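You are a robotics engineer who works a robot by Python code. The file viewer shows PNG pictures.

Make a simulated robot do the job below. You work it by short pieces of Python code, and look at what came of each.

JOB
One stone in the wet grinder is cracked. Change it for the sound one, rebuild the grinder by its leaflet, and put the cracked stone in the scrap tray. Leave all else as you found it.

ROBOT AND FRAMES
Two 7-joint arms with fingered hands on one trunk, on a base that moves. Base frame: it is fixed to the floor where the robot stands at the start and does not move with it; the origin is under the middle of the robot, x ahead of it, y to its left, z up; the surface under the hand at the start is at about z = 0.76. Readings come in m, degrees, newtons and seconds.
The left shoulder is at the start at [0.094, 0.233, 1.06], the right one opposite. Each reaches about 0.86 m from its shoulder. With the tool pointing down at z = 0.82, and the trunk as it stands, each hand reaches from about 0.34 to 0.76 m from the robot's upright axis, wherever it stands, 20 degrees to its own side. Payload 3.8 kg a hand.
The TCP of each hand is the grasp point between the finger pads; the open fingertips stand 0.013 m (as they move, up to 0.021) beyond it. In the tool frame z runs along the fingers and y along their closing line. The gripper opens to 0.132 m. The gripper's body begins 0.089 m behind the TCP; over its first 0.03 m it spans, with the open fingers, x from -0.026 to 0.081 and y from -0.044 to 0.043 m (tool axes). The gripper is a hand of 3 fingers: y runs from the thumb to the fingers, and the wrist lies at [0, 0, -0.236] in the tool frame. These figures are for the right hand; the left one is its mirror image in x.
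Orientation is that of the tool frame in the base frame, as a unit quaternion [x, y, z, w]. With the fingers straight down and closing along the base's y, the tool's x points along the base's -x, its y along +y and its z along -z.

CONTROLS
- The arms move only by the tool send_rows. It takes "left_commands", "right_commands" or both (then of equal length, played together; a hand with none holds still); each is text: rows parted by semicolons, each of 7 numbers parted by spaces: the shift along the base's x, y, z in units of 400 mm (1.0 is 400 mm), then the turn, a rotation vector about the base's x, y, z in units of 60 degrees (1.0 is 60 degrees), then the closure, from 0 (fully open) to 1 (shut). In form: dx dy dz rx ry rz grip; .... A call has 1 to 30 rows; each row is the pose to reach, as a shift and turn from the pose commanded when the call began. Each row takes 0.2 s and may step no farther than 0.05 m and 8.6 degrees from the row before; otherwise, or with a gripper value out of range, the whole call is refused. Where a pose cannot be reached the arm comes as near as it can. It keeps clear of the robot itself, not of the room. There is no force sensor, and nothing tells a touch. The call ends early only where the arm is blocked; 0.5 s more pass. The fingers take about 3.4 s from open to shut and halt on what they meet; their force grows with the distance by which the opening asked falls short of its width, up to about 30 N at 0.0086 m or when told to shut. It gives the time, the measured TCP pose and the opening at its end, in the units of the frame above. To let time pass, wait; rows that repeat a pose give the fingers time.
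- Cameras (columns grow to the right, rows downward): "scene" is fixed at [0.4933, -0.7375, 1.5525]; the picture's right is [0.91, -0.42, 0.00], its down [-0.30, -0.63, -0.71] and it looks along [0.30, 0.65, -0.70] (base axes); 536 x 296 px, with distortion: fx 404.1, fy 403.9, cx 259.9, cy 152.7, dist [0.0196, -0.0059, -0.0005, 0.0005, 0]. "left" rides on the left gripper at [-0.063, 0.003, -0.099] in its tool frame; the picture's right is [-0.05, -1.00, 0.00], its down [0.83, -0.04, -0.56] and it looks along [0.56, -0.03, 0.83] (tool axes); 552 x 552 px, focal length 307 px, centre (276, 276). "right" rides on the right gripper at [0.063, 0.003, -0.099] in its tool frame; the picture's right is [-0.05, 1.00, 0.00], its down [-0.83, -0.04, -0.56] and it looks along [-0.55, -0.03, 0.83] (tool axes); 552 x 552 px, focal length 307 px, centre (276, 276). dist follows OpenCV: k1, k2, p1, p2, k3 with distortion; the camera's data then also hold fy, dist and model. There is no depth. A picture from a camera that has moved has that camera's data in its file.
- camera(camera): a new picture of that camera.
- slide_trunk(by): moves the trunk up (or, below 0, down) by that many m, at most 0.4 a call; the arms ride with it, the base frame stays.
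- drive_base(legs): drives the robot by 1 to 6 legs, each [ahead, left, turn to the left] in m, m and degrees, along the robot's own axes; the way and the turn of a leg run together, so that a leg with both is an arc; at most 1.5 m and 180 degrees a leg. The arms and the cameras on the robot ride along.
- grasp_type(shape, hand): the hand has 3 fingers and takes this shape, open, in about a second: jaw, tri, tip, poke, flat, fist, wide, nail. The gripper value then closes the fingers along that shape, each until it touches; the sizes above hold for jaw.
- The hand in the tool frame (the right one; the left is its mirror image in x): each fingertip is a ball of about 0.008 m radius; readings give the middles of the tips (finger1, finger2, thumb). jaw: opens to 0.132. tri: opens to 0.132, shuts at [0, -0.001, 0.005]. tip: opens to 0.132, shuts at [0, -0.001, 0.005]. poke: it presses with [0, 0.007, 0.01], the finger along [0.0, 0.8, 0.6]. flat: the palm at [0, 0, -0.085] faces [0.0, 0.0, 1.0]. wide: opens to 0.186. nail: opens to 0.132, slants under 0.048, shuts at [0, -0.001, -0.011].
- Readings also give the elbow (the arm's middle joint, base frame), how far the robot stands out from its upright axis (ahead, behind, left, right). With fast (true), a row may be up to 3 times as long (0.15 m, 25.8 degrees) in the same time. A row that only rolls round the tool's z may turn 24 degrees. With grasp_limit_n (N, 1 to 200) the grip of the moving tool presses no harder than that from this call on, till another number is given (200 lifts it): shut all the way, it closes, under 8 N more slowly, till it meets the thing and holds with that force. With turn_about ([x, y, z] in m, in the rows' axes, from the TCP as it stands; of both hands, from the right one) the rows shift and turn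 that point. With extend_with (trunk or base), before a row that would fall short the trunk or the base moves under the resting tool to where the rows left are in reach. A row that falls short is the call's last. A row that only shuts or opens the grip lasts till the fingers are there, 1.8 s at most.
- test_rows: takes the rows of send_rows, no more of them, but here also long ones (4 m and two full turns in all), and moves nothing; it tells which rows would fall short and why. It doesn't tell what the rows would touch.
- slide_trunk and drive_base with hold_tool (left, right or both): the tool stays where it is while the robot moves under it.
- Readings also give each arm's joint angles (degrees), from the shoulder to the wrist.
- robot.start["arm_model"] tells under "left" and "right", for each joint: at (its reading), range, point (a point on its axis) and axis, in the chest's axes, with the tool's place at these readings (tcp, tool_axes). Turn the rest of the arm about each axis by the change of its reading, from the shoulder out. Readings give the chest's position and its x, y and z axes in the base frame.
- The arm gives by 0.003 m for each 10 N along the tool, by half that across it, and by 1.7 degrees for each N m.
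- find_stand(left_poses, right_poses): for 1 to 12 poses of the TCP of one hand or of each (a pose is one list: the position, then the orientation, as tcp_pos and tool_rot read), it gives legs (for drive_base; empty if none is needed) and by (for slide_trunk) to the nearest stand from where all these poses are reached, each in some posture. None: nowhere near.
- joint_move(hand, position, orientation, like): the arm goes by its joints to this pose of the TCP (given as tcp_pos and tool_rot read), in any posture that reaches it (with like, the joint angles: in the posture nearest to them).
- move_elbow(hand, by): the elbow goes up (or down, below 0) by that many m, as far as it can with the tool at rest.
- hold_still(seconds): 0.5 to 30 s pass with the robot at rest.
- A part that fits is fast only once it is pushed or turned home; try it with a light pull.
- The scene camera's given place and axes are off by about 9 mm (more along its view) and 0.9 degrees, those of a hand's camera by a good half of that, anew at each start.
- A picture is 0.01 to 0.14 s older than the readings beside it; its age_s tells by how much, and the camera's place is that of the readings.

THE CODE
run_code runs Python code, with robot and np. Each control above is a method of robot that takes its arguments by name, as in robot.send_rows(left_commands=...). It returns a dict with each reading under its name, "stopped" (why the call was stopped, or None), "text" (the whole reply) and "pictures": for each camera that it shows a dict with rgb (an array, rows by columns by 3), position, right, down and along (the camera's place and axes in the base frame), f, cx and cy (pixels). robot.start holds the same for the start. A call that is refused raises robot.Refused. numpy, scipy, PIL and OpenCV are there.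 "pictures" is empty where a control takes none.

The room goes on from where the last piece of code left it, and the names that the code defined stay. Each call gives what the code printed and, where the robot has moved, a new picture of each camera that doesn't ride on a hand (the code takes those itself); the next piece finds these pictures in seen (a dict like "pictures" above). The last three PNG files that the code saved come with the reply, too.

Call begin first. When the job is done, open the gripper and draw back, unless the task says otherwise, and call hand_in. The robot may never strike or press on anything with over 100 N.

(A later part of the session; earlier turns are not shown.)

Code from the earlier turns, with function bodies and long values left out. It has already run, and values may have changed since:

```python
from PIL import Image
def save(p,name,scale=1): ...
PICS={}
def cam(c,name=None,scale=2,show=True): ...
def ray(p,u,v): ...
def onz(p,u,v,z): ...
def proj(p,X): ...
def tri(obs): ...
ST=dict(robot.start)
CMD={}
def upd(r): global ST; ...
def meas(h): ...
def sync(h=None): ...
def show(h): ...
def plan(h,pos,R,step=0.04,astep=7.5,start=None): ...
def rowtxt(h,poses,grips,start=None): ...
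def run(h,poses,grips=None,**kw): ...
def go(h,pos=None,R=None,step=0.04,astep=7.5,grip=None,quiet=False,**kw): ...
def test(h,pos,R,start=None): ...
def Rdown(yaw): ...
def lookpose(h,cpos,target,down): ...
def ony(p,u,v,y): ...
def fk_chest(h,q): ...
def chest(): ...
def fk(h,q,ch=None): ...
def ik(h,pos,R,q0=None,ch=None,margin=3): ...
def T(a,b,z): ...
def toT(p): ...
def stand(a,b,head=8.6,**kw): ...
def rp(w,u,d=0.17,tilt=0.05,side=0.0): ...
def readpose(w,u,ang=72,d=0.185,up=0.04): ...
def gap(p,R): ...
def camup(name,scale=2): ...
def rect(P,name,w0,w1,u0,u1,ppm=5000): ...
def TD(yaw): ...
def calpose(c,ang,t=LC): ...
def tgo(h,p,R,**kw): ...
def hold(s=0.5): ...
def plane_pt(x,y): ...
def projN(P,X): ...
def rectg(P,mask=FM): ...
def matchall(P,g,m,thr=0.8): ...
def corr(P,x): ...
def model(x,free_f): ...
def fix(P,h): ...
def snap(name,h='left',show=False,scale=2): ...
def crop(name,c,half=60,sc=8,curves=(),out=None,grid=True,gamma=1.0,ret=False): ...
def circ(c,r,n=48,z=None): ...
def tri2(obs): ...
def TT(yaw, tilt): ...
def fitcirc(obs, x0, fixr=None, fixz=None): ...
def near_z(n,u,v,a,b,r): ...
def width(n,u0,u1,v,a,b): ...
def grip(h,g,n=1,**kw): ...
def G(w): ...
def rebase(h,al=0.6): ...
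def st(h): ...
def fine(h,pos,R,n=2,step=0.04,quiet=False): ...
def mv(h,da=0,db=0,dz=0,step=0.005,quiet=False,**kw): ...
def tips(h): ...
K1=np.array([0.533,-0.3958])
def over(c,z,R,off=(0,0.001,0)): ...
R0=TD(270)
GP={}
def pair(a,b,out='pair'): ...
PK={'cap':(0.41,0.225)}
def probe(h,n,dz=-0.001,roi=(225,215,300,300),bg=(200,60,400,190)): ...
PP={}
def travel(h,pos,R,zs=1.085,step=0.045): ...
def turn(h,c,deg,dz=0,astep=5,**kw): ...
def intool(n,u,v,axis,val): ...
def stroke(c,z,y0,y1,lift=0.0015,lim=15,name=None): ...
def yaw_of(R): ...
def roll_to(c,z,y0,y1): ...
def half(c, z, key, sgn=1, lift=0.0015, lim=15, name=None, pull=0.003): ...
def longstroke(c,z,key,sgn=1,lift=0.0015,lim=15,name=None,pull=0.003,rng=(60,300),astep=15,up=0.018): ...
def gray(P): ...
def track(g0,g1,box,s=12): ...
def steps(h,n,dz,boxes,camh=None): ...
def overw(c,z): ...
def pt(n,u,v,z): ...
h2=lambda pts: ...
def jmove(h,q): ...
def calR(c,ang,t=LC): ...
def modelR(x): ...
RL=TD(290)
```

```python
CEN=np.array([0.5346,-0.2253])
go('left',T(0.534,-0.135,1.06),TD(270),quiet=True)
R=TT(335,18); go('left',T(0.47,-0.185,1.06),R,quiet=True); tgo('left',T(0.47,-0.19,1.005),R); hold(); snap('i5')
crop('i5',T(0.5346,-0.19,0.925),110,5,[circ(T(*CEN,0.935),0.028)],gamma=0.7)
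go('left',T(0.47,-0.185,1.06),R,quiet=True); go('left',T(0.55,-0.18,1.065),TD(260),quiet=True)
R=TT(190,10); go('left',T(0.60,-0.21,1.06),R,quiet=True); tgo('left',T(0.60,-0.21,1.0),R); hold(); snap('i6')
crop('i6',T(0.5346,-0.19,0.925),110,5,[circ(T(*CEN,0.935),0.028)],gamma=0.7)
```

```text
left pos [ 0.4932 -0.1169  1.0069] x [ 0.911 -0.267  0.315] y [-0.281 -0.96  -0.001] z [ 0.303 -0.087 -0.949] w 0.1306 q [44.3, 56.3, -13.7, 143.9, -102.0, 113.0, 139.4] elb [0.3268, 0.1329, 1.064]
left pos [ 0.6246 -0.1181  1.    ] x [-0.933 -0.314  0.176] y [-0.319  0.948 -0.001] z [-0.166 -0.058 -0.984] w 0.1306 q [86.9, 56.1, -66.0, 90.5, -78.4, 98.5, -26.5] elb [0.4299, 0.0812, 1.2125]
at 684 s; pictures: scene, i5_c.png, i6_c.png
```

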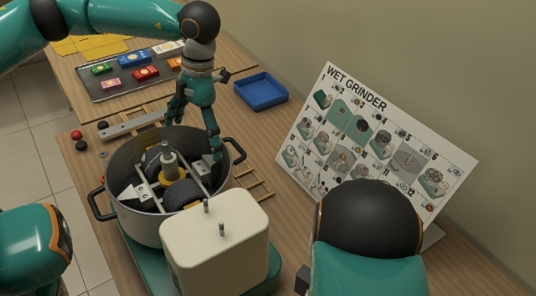

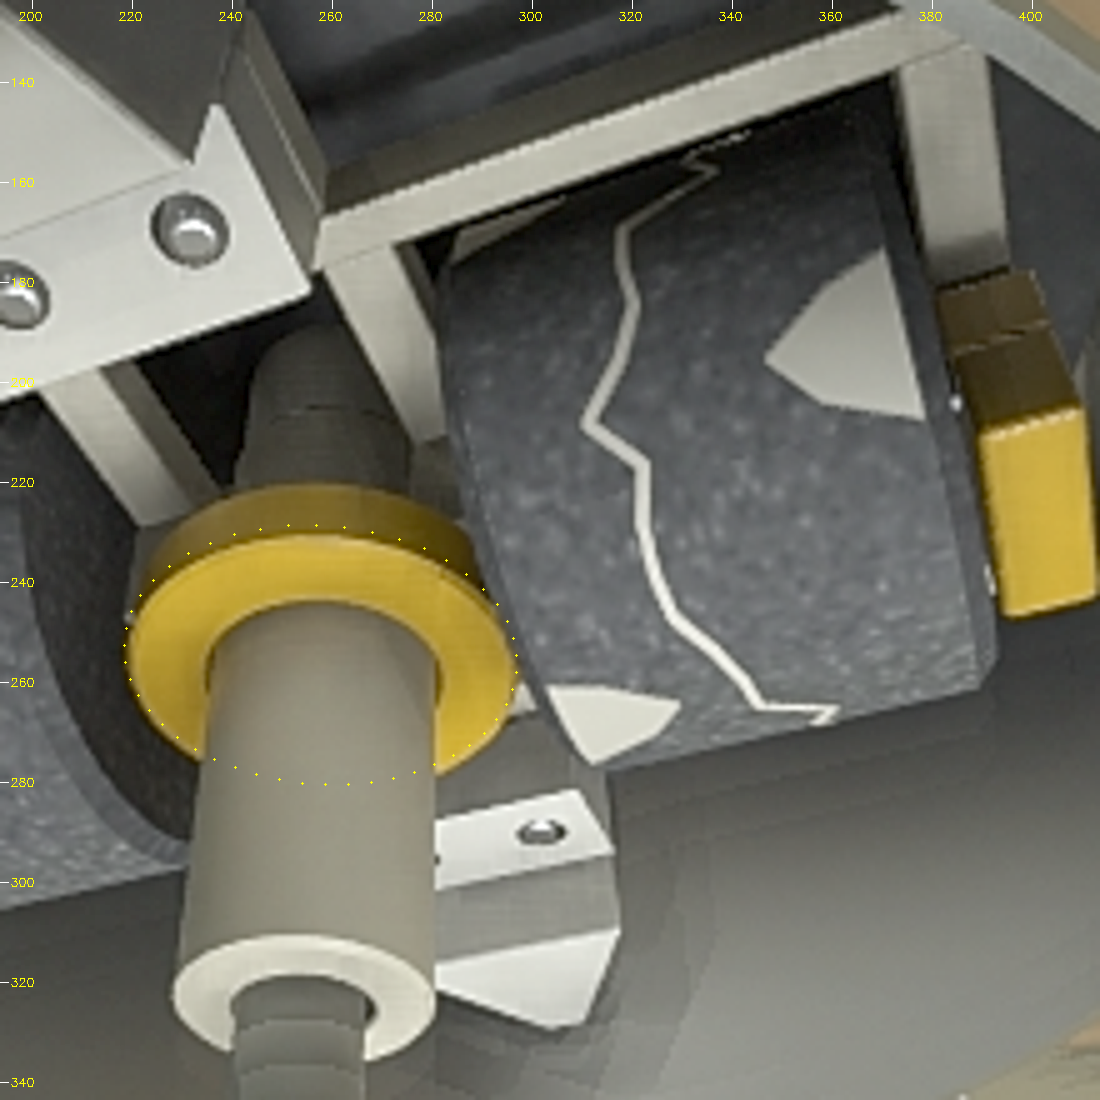

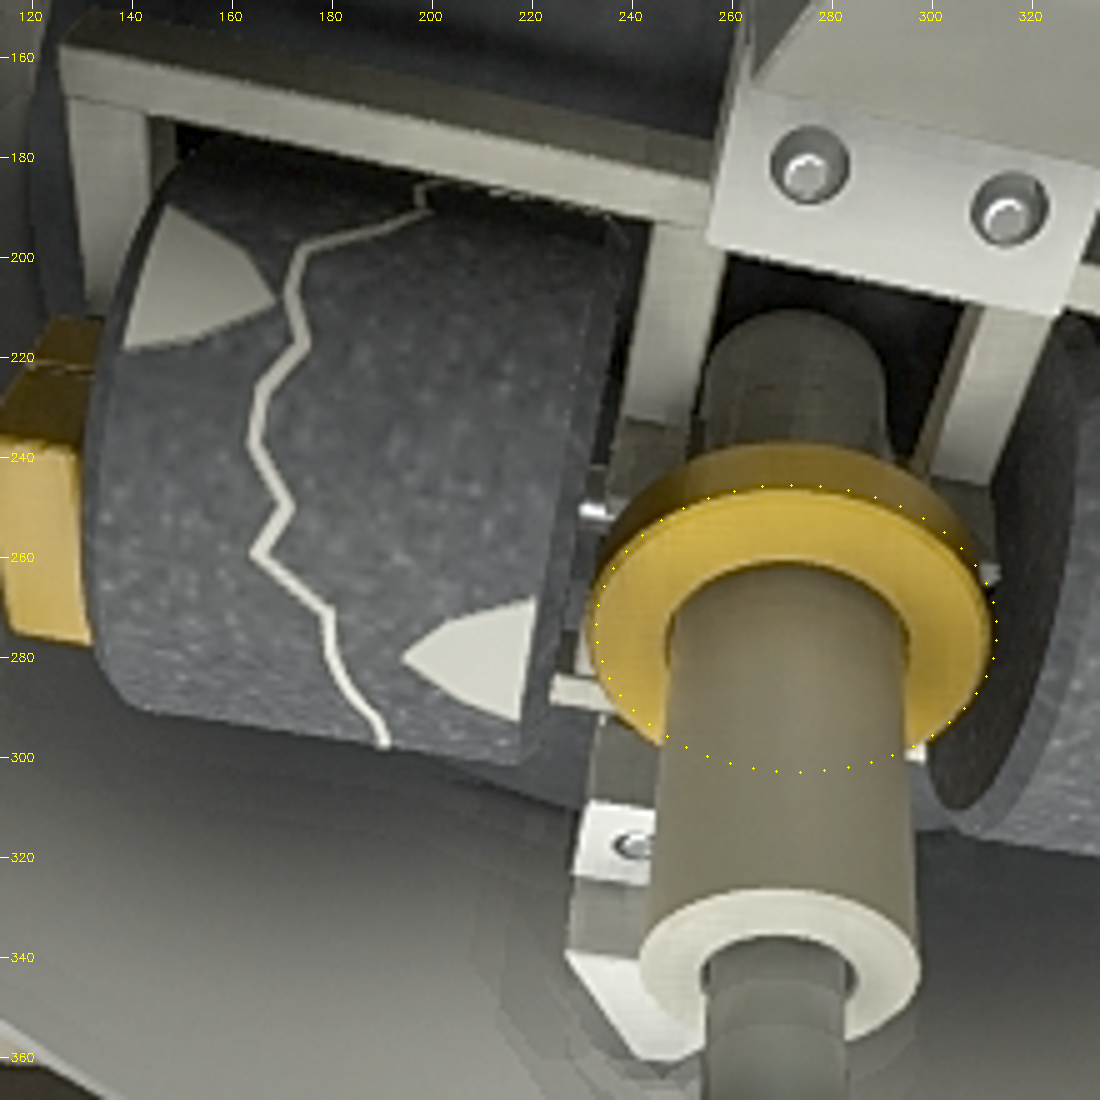

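```python
print([round(near_z('i5',256,v,*CEN,r),4) for v,r in ((220.5,0.028),(230.3,0.028),(243.5,0.017),(310.7,0.016))],[round(near_z('i6',272,v,*CEN,r),4) for v,r in ((237,0.028),(246,0.028),(261,0.017),(326.5,0.016))])
print(width('i5',219.5,297,254,*CEN),width('i6',231.5,312,273,*CEN),width('i6',241.5,297.8,342,*CEN))
go('left',T(0.60,-0.21,1.07),R,quiet=True); go('left',T(*CEN,1.07),R0,quiet=True)
grip('left',G(0.070),2)
ROFF=(0,0.0005,0)
fine('left',over(CEN,1.0,R0,ROFF),R0,step=0.015); fine('left',over(CEN,0.95,R0,ROFF),R0,step=0.008); hold(); snap('r0',show=True)
crop('r0',(264,250),110,5,[circ(T(*CEN,0.936),0.028)]+list(tips('left')),gamma=0.7)
```

```text
[np.float64(0.9276), np.float64(0.9367), np.float64(0.9379), np.float64(0.9891)] [np.float64(0.9261), np.float64(0.9355), np.float64(0.9375), np.float64(0.9893)]
(np.float64(0.026955870818626118), np.float64(-0.028109620706788907)) (np.float64(0.028726232667367624), np.float64(-0.027411952985882657)) (np.float64(0.017075908071277172), np.float64(-0.015167529056961747))
left T [ 0.5351 -0.2256  1.0009] yaw 270.0 z [-0.    -0.003 -1.   ] w 0.0708 q [94.4, 66.0, -75.5, 117.1, -80.6, 85.5, 70.8] t 692.0
left T [ 0.5342 -0.2252  0.9507] yaw 270.1 z [ 0.006  0.005 -1.   ] w 0.0708 q [89.4, 63.9, -78.3, 117.4, -87.4, 81.6, 72.0] t 694.7
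at 695 s; pictures: scene, r0.png, r0_c.png
```

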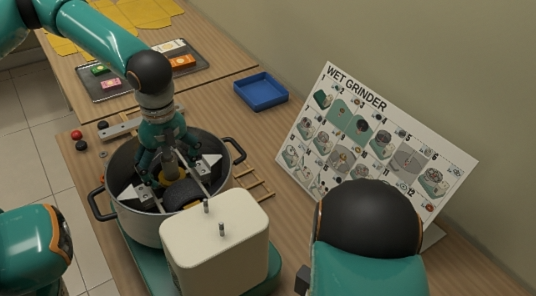

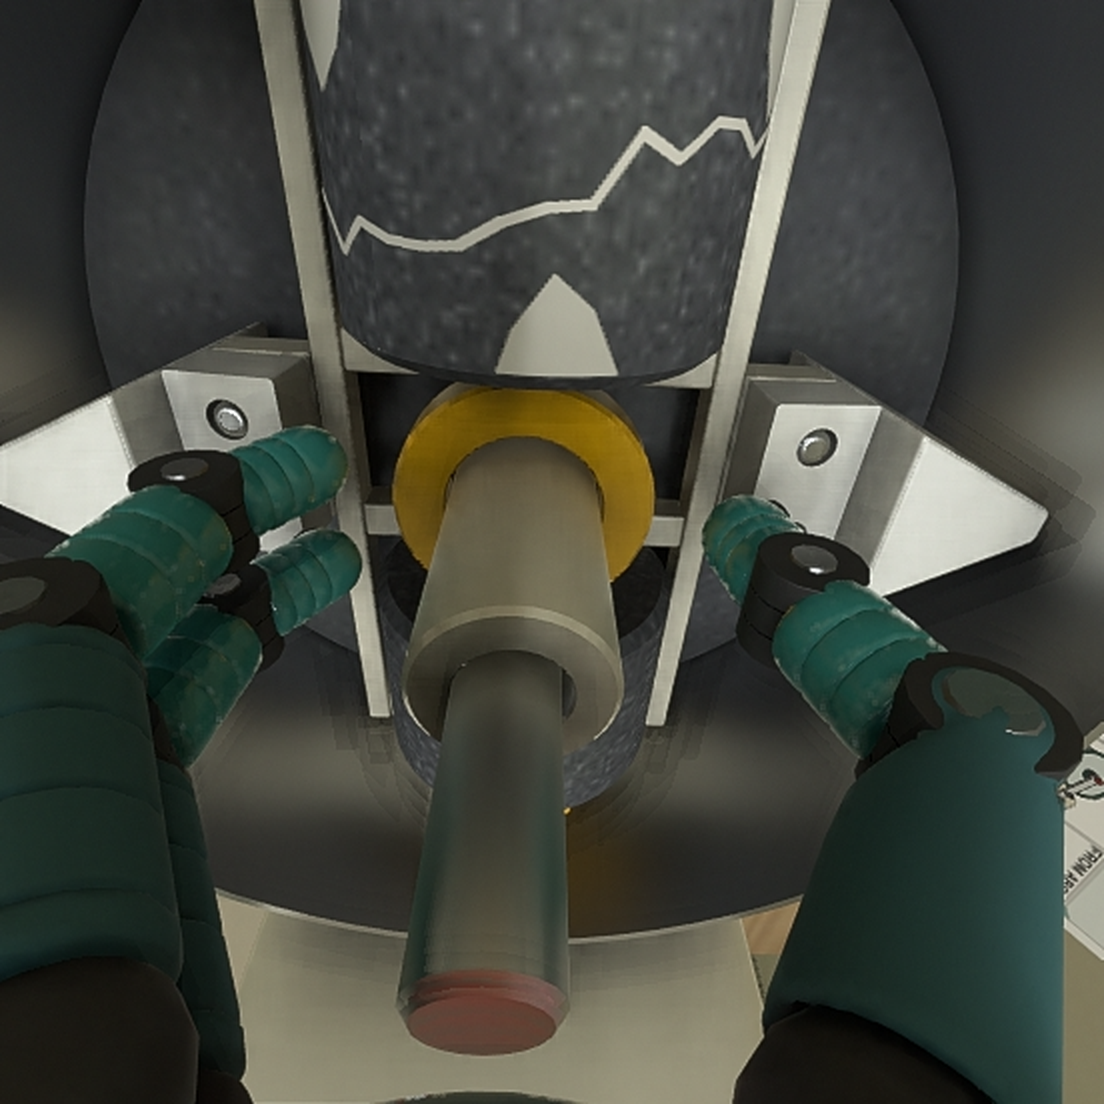

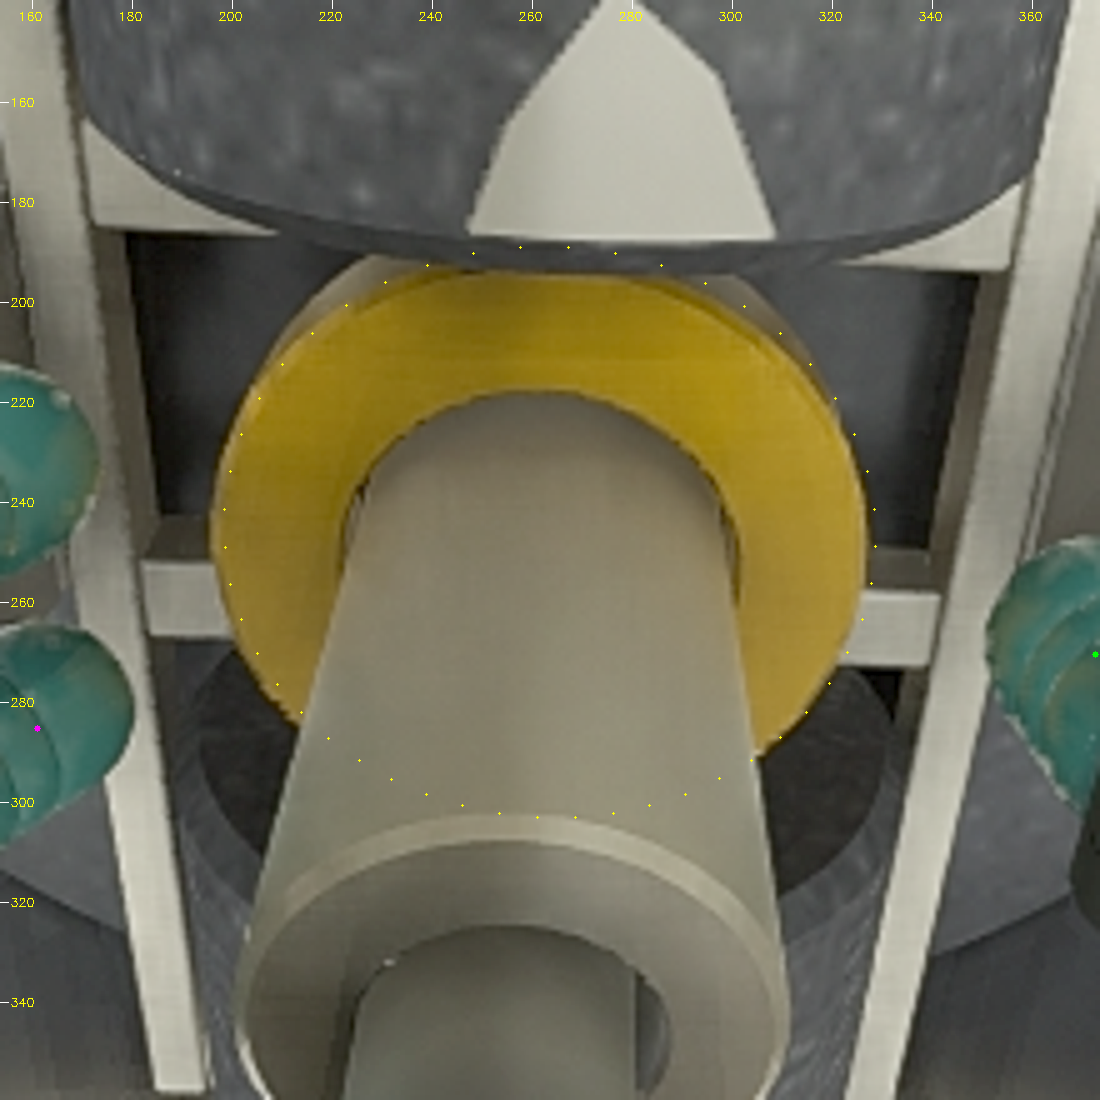

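```python
def descend(h,n,dz,box,frac=0.45,camh=None,ref=None,s=12):
    # steps down till the tracked background moves clearly less than expected
    camh=camh or h; g=gray(snap('pr',camh)); ds=[]; box=list(box); slow=0
    for i in range(n):
        mv(h,dz=dz,quiet=True); g1=gray(snap('pr',camh)); t=track(g,g1,box,s); g=g1
        box=[box[0]+int(round(t[0])),box[1]+int(round(t[1])),box[2]+int(round(t[0])),box[3]+int(round(t[1]))] if np.isfinite(t[0]) else box
        d=np.hypot(t[0],t[1]); print('cmd %.4f meas %.4f w %.4f'%(CMD[h][0][2],ST[h+'_tcp_pos'][2],ST[h+'_gripper_width']),t)
        r_=ref or (np.median(ds) if len(ds)>=2 else None)
        if r_ and d<frac*r_:
            slow+=1
            if slow>=2: return True
        else: slow=0; ds.append(d)
    return False
mv('left',dz=-0.003,quiet=True)
print(descend('left',10,-0.001,(235,300,285,345)))
snap('r1',show=True)
```

```text
cmd 0.9460 meas 0.9457 w 0.0708 [0.88 2.85 0.99]
cmd 0.9450 meas 0.9450 w 0.0708 [0.11 2.85 0.99]
cmd 0.9440 meas 0.9437 w 0.0708 [-0.8   2.17  0.99]
cmd 0.9430 meas 0.9429 w 0.0708 [0.14 2.96 0.99]
cmd 0.9420 meas 0.9418 w 0.0708 [2.28 0.76 0.99]
cmd 0.9410 meas 0.9408 w 0.0708 [0.54 3.   0.99]
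cmd 0.9400 meas 0.9397 w 0.0708 [-2.32  4.19  0.99]
cmd 0.9390 meas 0.9394 w 0.0708 [0.23 0.91 1.  ]
cmd 0.9380 meas 0.9392 w 0.0708 [-0.47  0.14  1.  ]
True
at 701 s; pictures: scene, r1.png
```

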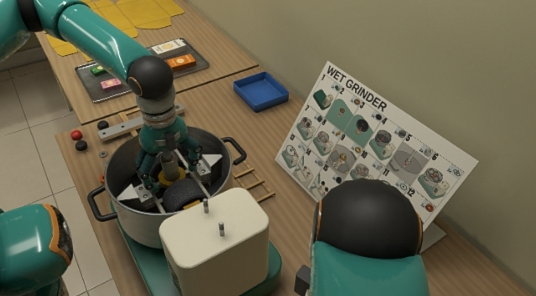

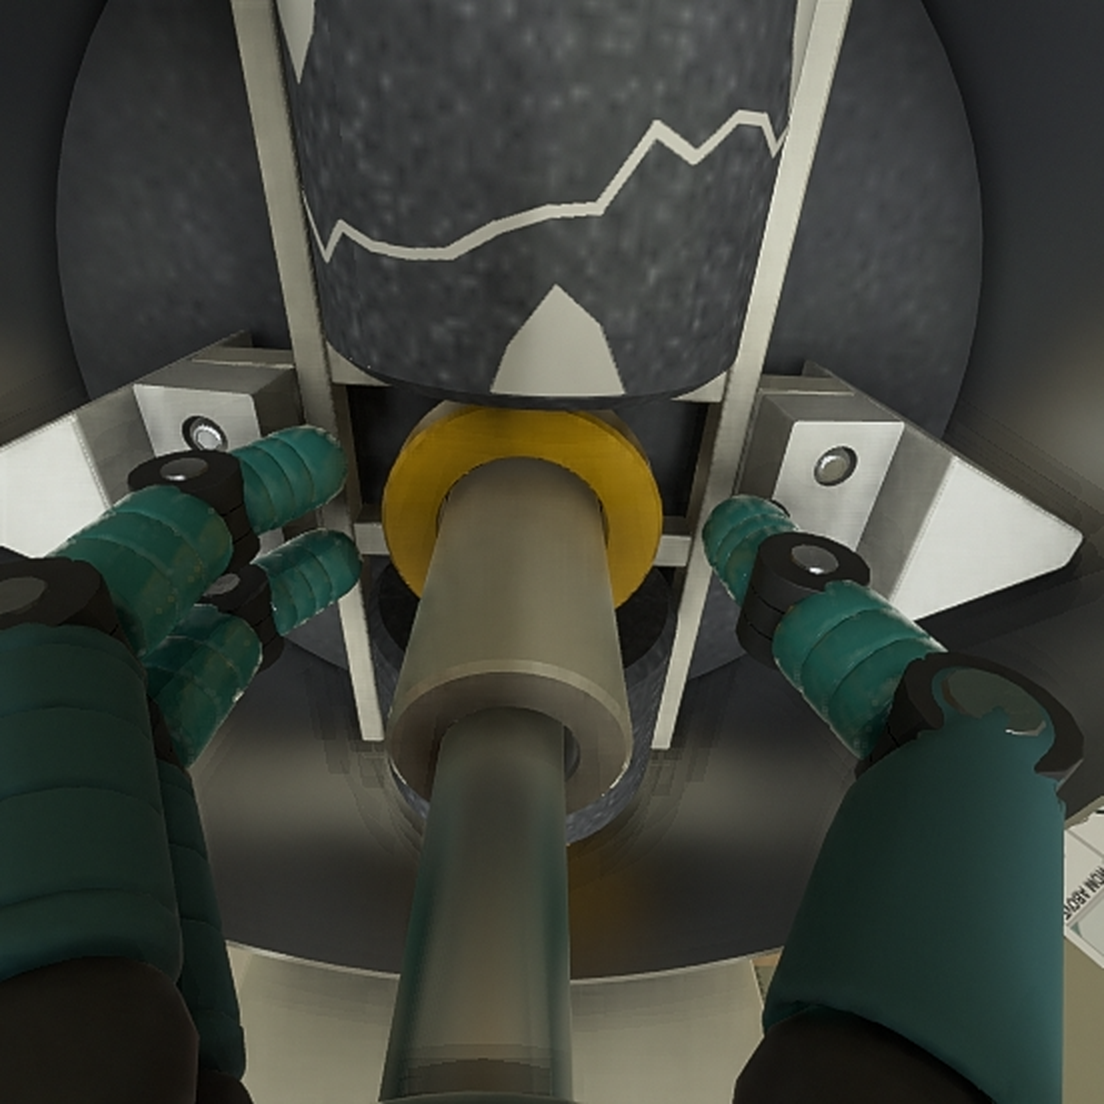

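```python
mv('left',dz=0.0017,quiet=True)
grip('left',G(0.060),1)
print(grip('left',1.0,3,grasp_limit_n=12)); st('left'); snap('r2'); GP['ring']=(CMD['left'],meas('left'))
mv('left',dz=0.008,step=0.002); snap('r3'); print(ST['left_fingertips'])
pair(crop('r2',(262,260),95,4,gamma=0.7,ret=True),crop('r3',(262,260),95,4,gamma=0.7,ret=True))
```

```text
(0.0488, array([[-0.0121,  0.0326,  0.0057],
       [ 0.0122,  0.0329,  0.0052],
       [-0.0004, -0.0328,  0.0036]]))
left T [ 0.5344 -0.227   0.9396] yaw 270.0 z [ 0.006  0.005 -1.   ] w 0.0488 q [88.4, 63.4, -78.8, 117.3, -88.7, 80.8, 72.2] t 703.4
left T [ 0.5343 -0.2249  0.9477] yaw 270.0 z [ 0.006  0.005 -1.   ] w 0.0488 q [89.1, 63.7, -78.3, 117.4, -87.8, 81.5, 72.1] t 704.7
[[-0.0121, 0.0326, 0.0057], [0.0122, 0.0329, 0.0052], [-0.0004, -0.0328, 0.0036]]
at 705 s; pictures: scene, pair.png
```

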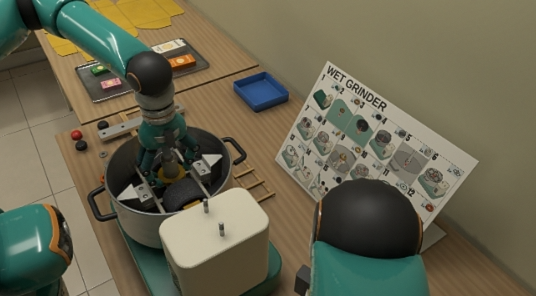

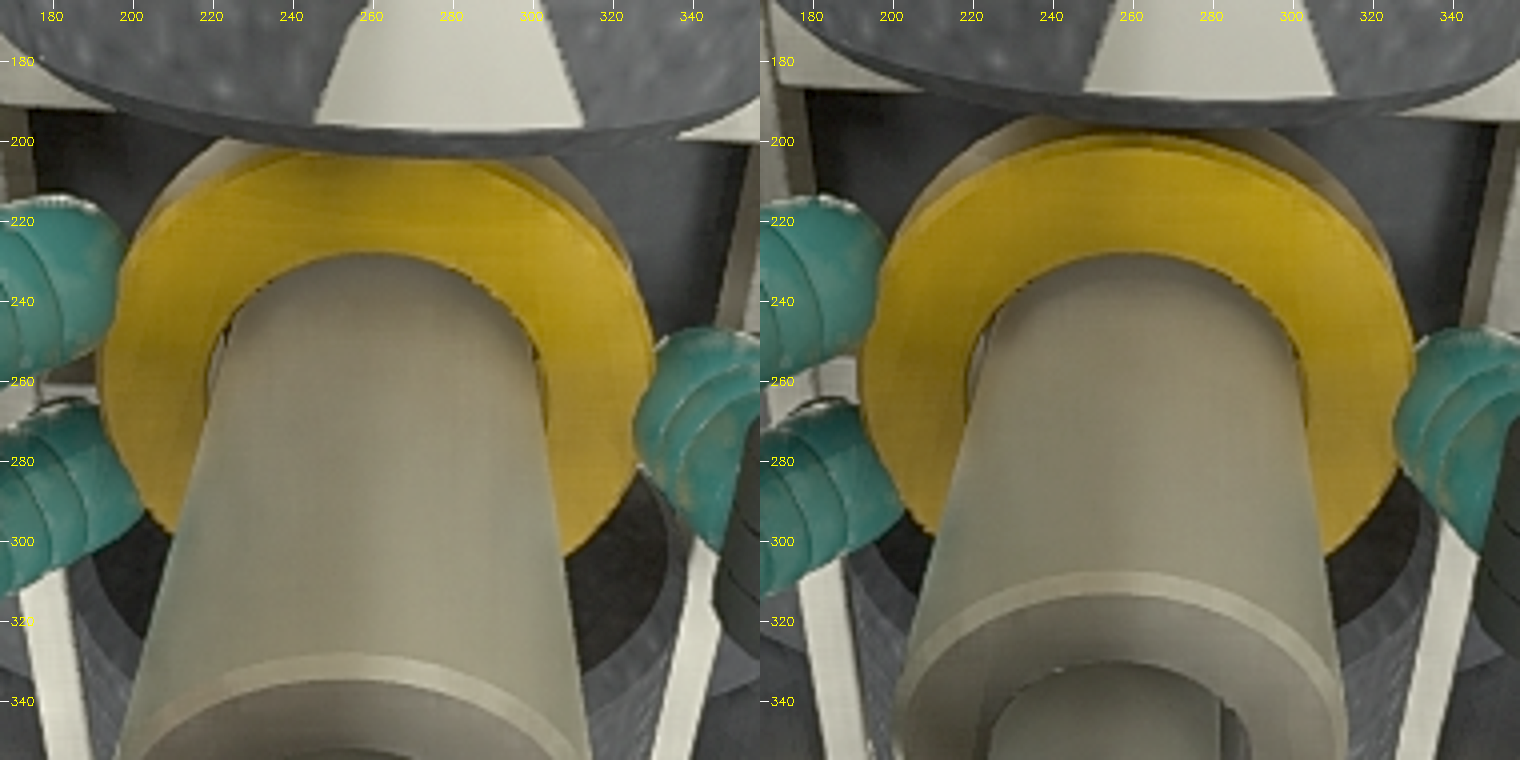

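```python
ims=[]
for i,dz in enumerate((0.025,0.025,0.015)):
    mv('left',dz=dz,step=0.003); snap('r%d'%(4+i)); ims.append(crop('r%d'%(4+i),(262,260),82,3,gamma=0.7,ret=True))
Image.fromarray(np.hstack(ims)).save('pair.png')
```

```text
left T [ 0.5351 -0.2244  0.9728] yaw 269.8 z [ 0.003  0.003 -1.   ] w 0.0488 q [91.2, 64.7, -76.4, 117.2, -84.4, 83.8, 71.3] t 706.8
left T [ 0.535  -0.2263  0.9974] yaw 269.8 z [ 0.     0.003 -1.   ] w 0.0488 q [93.3, 65.5, -74.7, 116.9, -81.4, 86.1, 70.9] t 709.0
left T [ 0.536  -0.2249  1.0123] yaw 269.8 z [ 0.     0.003 -1.   ] w 0.0488 q [95.7, 66.1, -74.9, 116.6, -79.2, 86.8, 70.5] t 710.5
at 710 s; pictures: scene, pair.png
```

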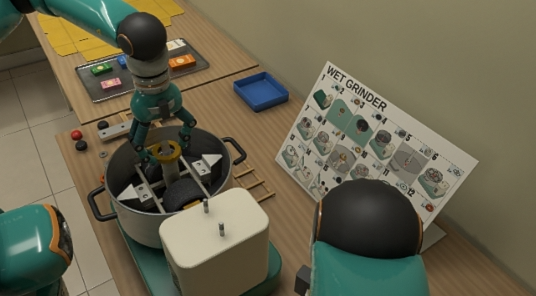

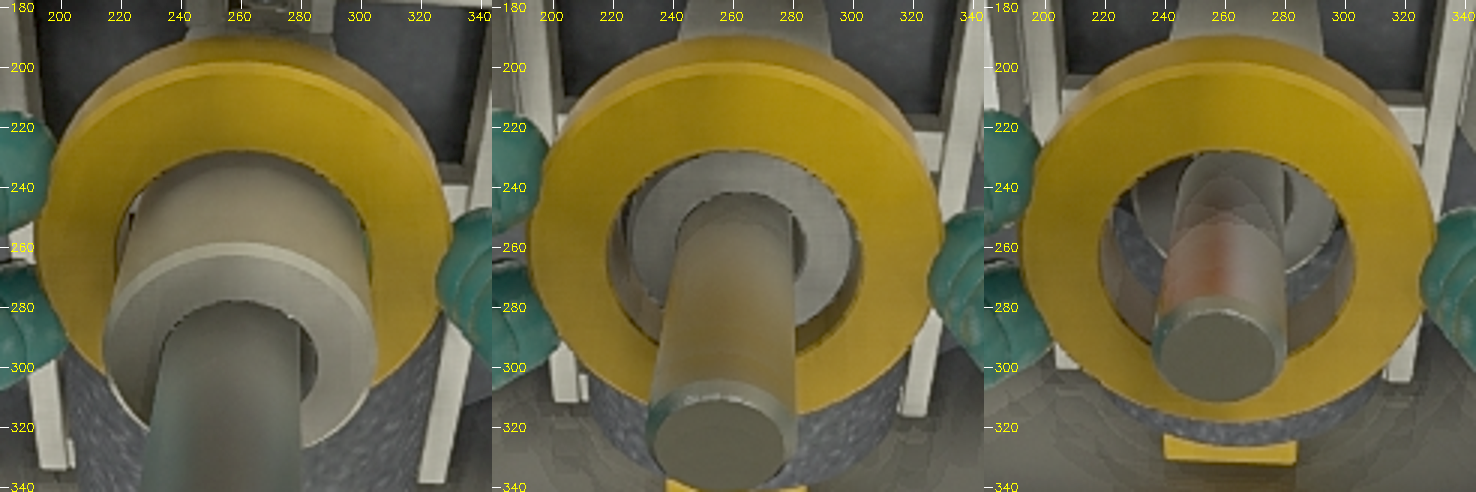

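```python
mv('left',dz=0.055,step=0.008)
PK['ring']=(0.487,-0.423)
go('left',over(PK['ring'],1.067,R0,ROFF),R0,step=0.025,quiet=True); fine('left',over(PK['ring'],1.055,R0,ROFF),R0,step=0.01); snap('rp1',show=True)
```

```text
left T [ 0.5348 -0.2248  1.0684] yaw 269.8 z [ 0.003  0.003 -1.   ] w 0.0488 q [100.5, 66.9, -71.4, 113.9, -73.2, 92.3, 69.3] t 712.1
left T [ 0.4866 -0.4239  1.0559] yaw 269.8 z [ 0.003  0.003 -1.   ] w 0.0488 q [109.9, 35.3, -74.0, 105.5, -73.9, 88.6, 93.2] t 716.4
at 716 s; pictures: scene, rp1.png
```

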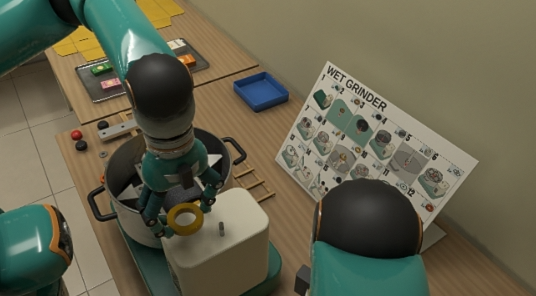

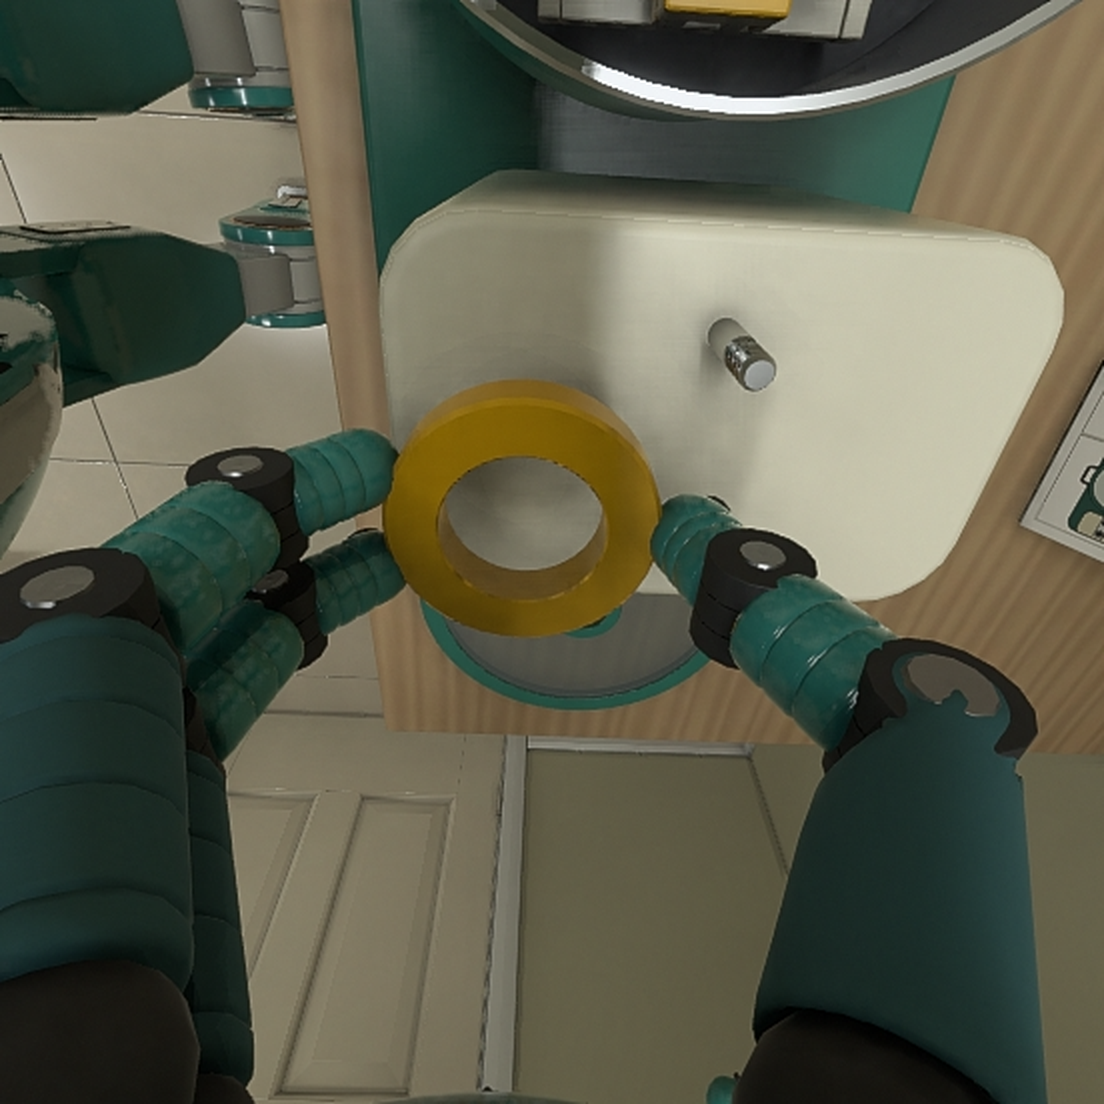

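```python
mv('left',dz=-0.031,step=0.006); snap('pr'); u,v=proj(PICS['pr'],T(*K1,1.034)).astype(int); print(u,v)
print(descend('left',9,-0.001,(u-22,v-22,u+22,v+22)))
```

```text
left T [ 0.4874 -0.423   1.0244] yaw 269.8 z [ 0.     0.003 -1.   ] w 0.0488 q [107.2, 34.6, -76.3, 106.8, -77.3, 86.1, 94.0] t 717.9
402 222
cmd 1.0230 meas 1.0227 w 0.0488 [2.86 0.   0.97]
cmd 1.0220 meas 1.0219 w 0.0488 [0.57 2.11 0.97]
cmd 1.0210 meas 1.0219 w 0.0488 [0.72 0.18 0.98]
cmd 1.0200 meas 1.0211 w 0.0488 [0.95 1.37 0.97]
cmd 1.0190 meas 1.0199 w 0.0488 [1.49 1.69 0.96]
cmd 1.0180 meas 1.0186 w 0.0488 [1.59 2.08 0.96]
cmd 1.0170 meas 1.0182 w 0.0488 [0.94 0.63 0.97]
cmd 1.0160 meas 1.0181 w 0.0488 [0.22 0.   0.98]
cmd 1.0150 meas 1.0174 w 0.0488 [0.22 0.03 0.98]
True
at 722 s; pictures: scene
```

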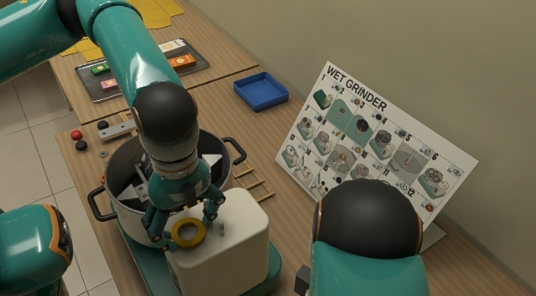

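```python
mv('left',dz=0.0023,quiet=True)
print(grip('left',G(0.066),2)); st('left'); PP['ring']=(CMD['left'],meas('left')); snap('rp2')
mv('left',dz=0.05,step=0.01)
grip('left',G(0.08),1)
go('left',T(0.5346,-0.185,1.068),R0,quiet=True); fine('left',T(0.5346,-0.185,0.985),R0,step=0.015); hold(); snap('c1x',show=True)
crop('c1x',T(0.535,-0.128,0.94),70,7,gamma=0.7)
go('left',T(0.5346,-0.185,1.06),R0,quiet=True); R=TD(180)
go('left',T(0.55,-0.135,1.06),R,quiet=True); fine('left',T(0.55,-0.135,1.0),R,step=0.015); hold(); snap('c2x')
crop('c2x',T(0.535,-0.128,0.93),70,7,gamma=0.7)
```

```text
(0.0675, array([[-0.0116,  0.0422,  0.0048],
       [ 0.0124,  0.0414,  0.0046],
       [ 0.0003, -0.0424,  0.0041]]))
left T [ 0.4872 -0.4231  1.0173] yaw 269.8 z [ 0.     0.003 -1.   ] w 0.0675 q [106.7, 34.3, -76.7, 107.1, -78.1, 85.6, 94.3] t 723.9
left T [ 0.4874 -0.423   1.0671] yaw 270.0 z [ 0.     0.003 -1.   ] w 0.0674 q [110.7, 35.7, -73.0, 104.9, -72.7, 89.7, 92.8] t 725.5
left T [ 0.5361 -0.1837  0.986 ] yaw 270.3 z [ 0.002  0.001 -1.   ] w 0.0797 q [90.3, 71.6, -75.5, 118.0, -82.5, 84.2, 65.7] t 730.9
left T [ 0.5491 -0.1359  1.0009] yaw 179.8 z [-0.002  0.    -1.   ] w 0.0797 q [83.9, 76.6, -67.1, 114.0, -82.0, 89.0, -34.3] t 737.5
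at 738 s; pictures: scene, c1x.png, c1x_c.png, c2x_c.png
```

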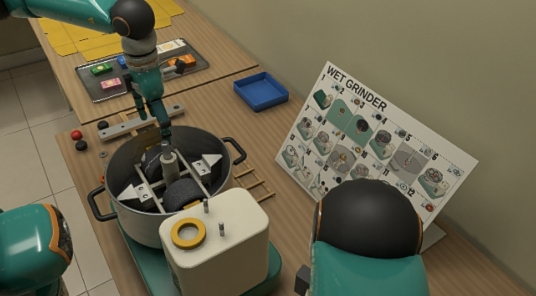

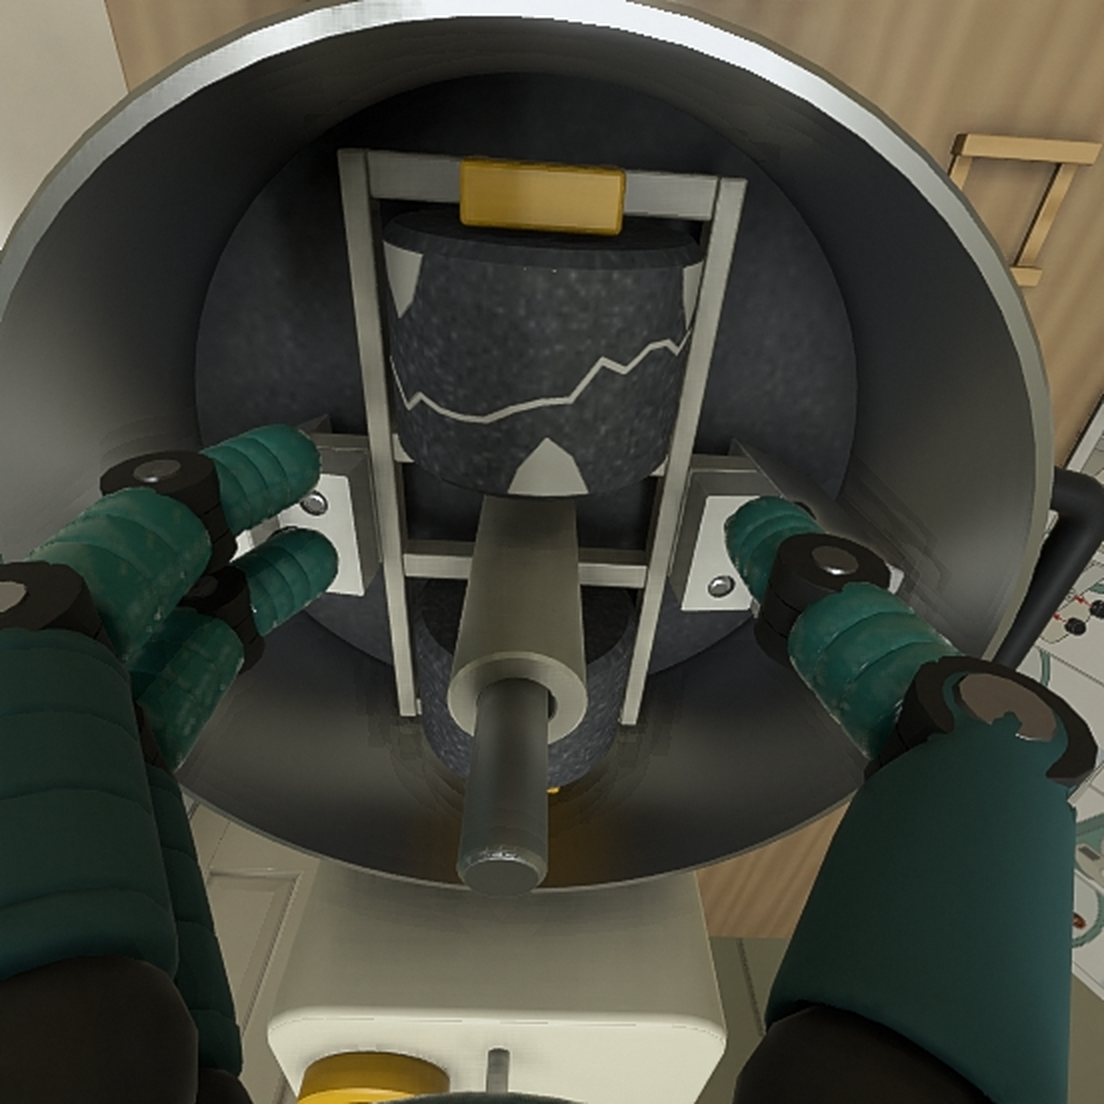

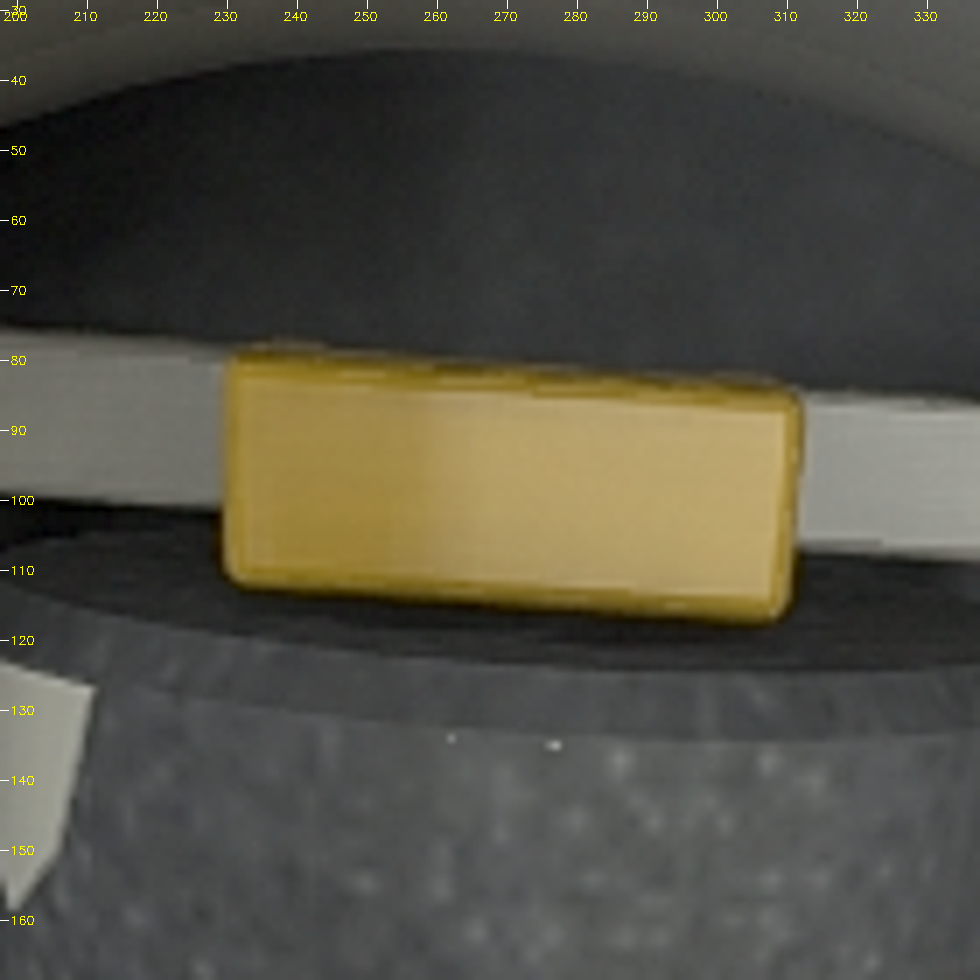

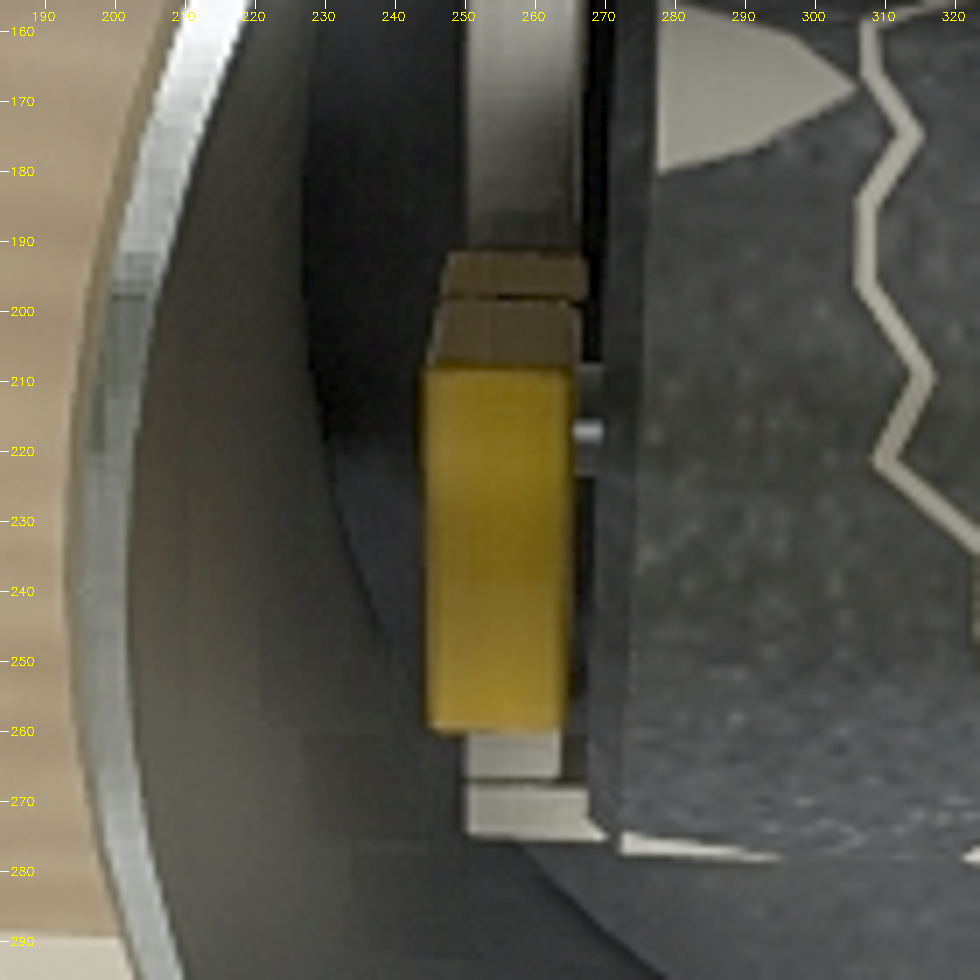

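```python
def px(n,u,v,z): return toT(onz(PICS[n],u,v,z))
def pa(n,u,v,a):
    o,d=ray(PICS[n],u,v); o=toT(o); d=toT(d); return o+d*(a-o[0])/d[0]
def pb(n,u,v,b):
    o,d=ray(PICS[n],u,v); o=toT(o); d=toT(d); return o+d*(b-o[1])/d[1]
print('wall',px('c2x',201.6,228,0.9665),px('c2x',192.7,228,0.9655),px('c1x',262,8,0.9665))
print('clip',[px('c2x',u,v,0.9425) for u,v in [(244.3,208),(265.5,208),(245,260),(264,260)]])
print('clip',[px('c1x',u,v,0.9425) for u,v in [(230,78.5),(312.5,84),(311,117.5),(229.3,112)]])
print('stone',px('c2x',269,228,0.952),px('c2x',275.3,228,0.955),px('c1x',275,124,0.952),px('c1x',275,134,0.955),px('c1x',275,247,0.955))
print('end face',[pa('c2x',256,v,0.552) for v in (208,198.5,191.5)])
print('fork',[px('c2x',u,v,0.908) for u,v in [(250.5,170),(266.5,170)]],'axle',pa('c2x',267,208,0.535),pa('c2x',267,223.5,0.535))
a=crop('i4',(270,185),40,9,gamma=0.55,ret=True); b=crop('lf1',(281,235),20,18,ret=True,grid=False); pair(a,np.rot90(b,-1))
```

```text
wall [ 0.5501 -0.1044  0.9665] [ 0.5495 -0.0999  0.9655] [ 0.5323 -0.1024  0.9665]
clip [array([ 0.5515, -0.1231,  0.9425]), array([ 0.552 , -0.1348,  0.9425]), array([ 0.5181, -0.1231,  0.9425]), array([ 0.5186, -0.1347,  0.9425])]
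clip [array([ 0.5194, -0.1217,  0.9425]), array([ 0.5526, -0.1216,  0.9425]), array([ 0.5535, -0.1336,  0.9425]), array([ 0.5188, -0.1336,  0.9425])]
stone [ 0.5446 -0.1371  0.952 ] [ 0.5462 -0.1404  0.955 ] [ 0.5382 -0.1358  0.952 ] [ 0.5384 -0.139   0.955 ] [ 0.5414 -0.1902  0.955 ]
end face [array([ 0.552 , -0.1296,  0.943 ]), array([ 0.552 , -0.1288,  0.9285]), array([ 0.552 , -0.1282,  0.9165])]
fork [array([ 0.5625, -0.1243,  0.908 ]), array([ 0.563 , -0.1342,  0.908 ])] axle [ 0.535  -0.1351  0.9002] [ 0.535  -0.1357  0.9255]
at 738 s; pictures: pair.png
```

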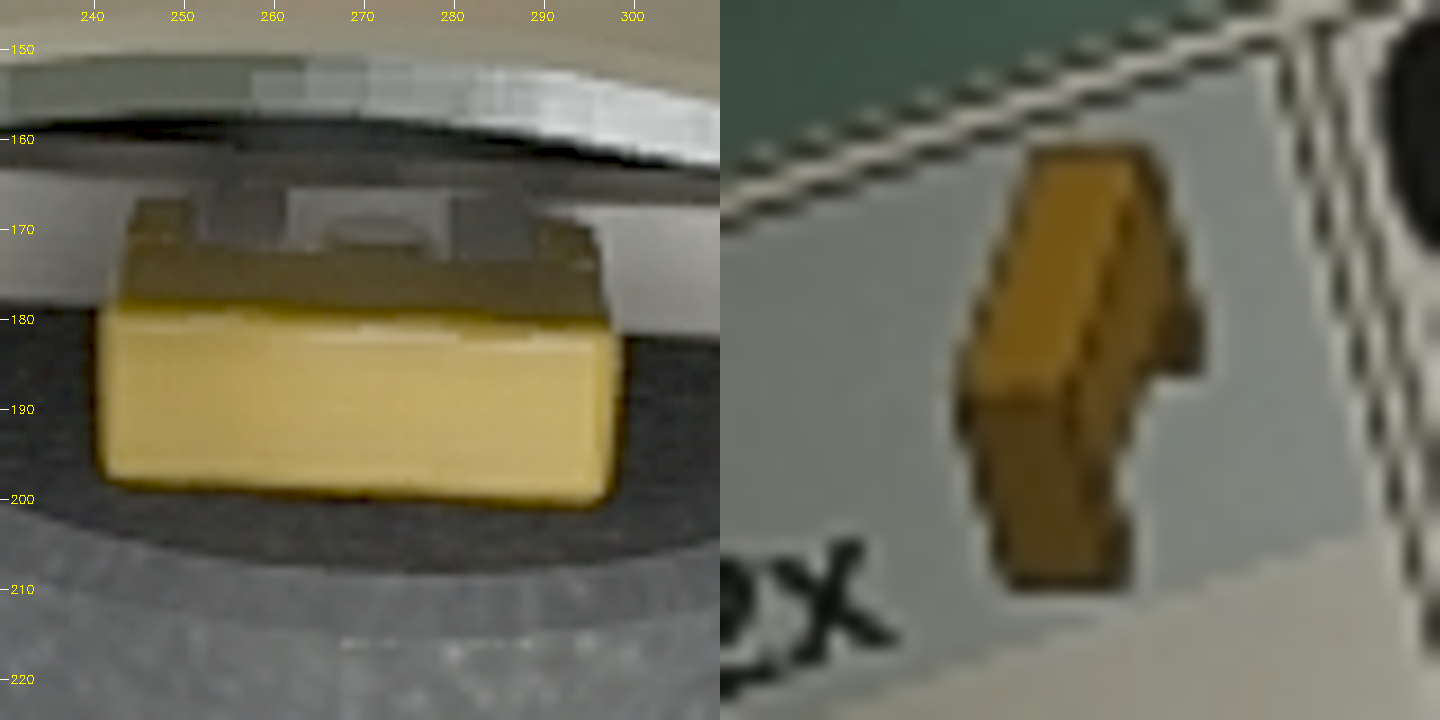

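```python
go('left',T(0.55,-0.12,1.07),TD(180),quiet=True); go('left',T(0.535,-0.01,1.07),TD(256),quiet=True); st('left')
RT=TD(270); TUB=np.array([0.5352,-0.2253])
grip('right',G(0.055),2)
go('right',T(0.53,-0.6,1.10),RT,quiet=True); tgo('right',over(TUB,1.10,RT),RT,quiet=True)
fine('right',over(TUB,1.03,RT),RT,step=0.015); fine('right',over(TUB,0.98,RT),RT,step=0.008); hold(); snap('h0','right'); snap('h0l',show=True)
crop('h0',(270,290),110,4,[circ(T(*TUB,0.990),0.016)]+list(tips('right')),gamma=0.8)
```

```text
left T [ 0.5359 -0.0103  1.0705] yaw 255.7 z [-0.003  0.005 -1.   ] w 0.0797 q [86.9, 94.4, -66.4, 107.6, -73.9, 94.3, 20.0] t 741.6
right T [ 0.5366 -0.2231  1.0295] yaw 269.7 z [ 0.004 -0.002 -1.   ] w 0.0561 q [119.1, 8.5, -86.3, 65.6, -67.0, 82.2, 79.4] t 749.7
right T [ 0.5369 -0.2246  0.9806] yaw 270.2 z [-0.005  0.003 -1.   ] w 0.0561 q [114.9, 7.4, -89.0, 67.2, -69.7, 77.9, 79.9] t 752.6
at 753 s; pictures: scene, h0l.png, h0_c.png
```

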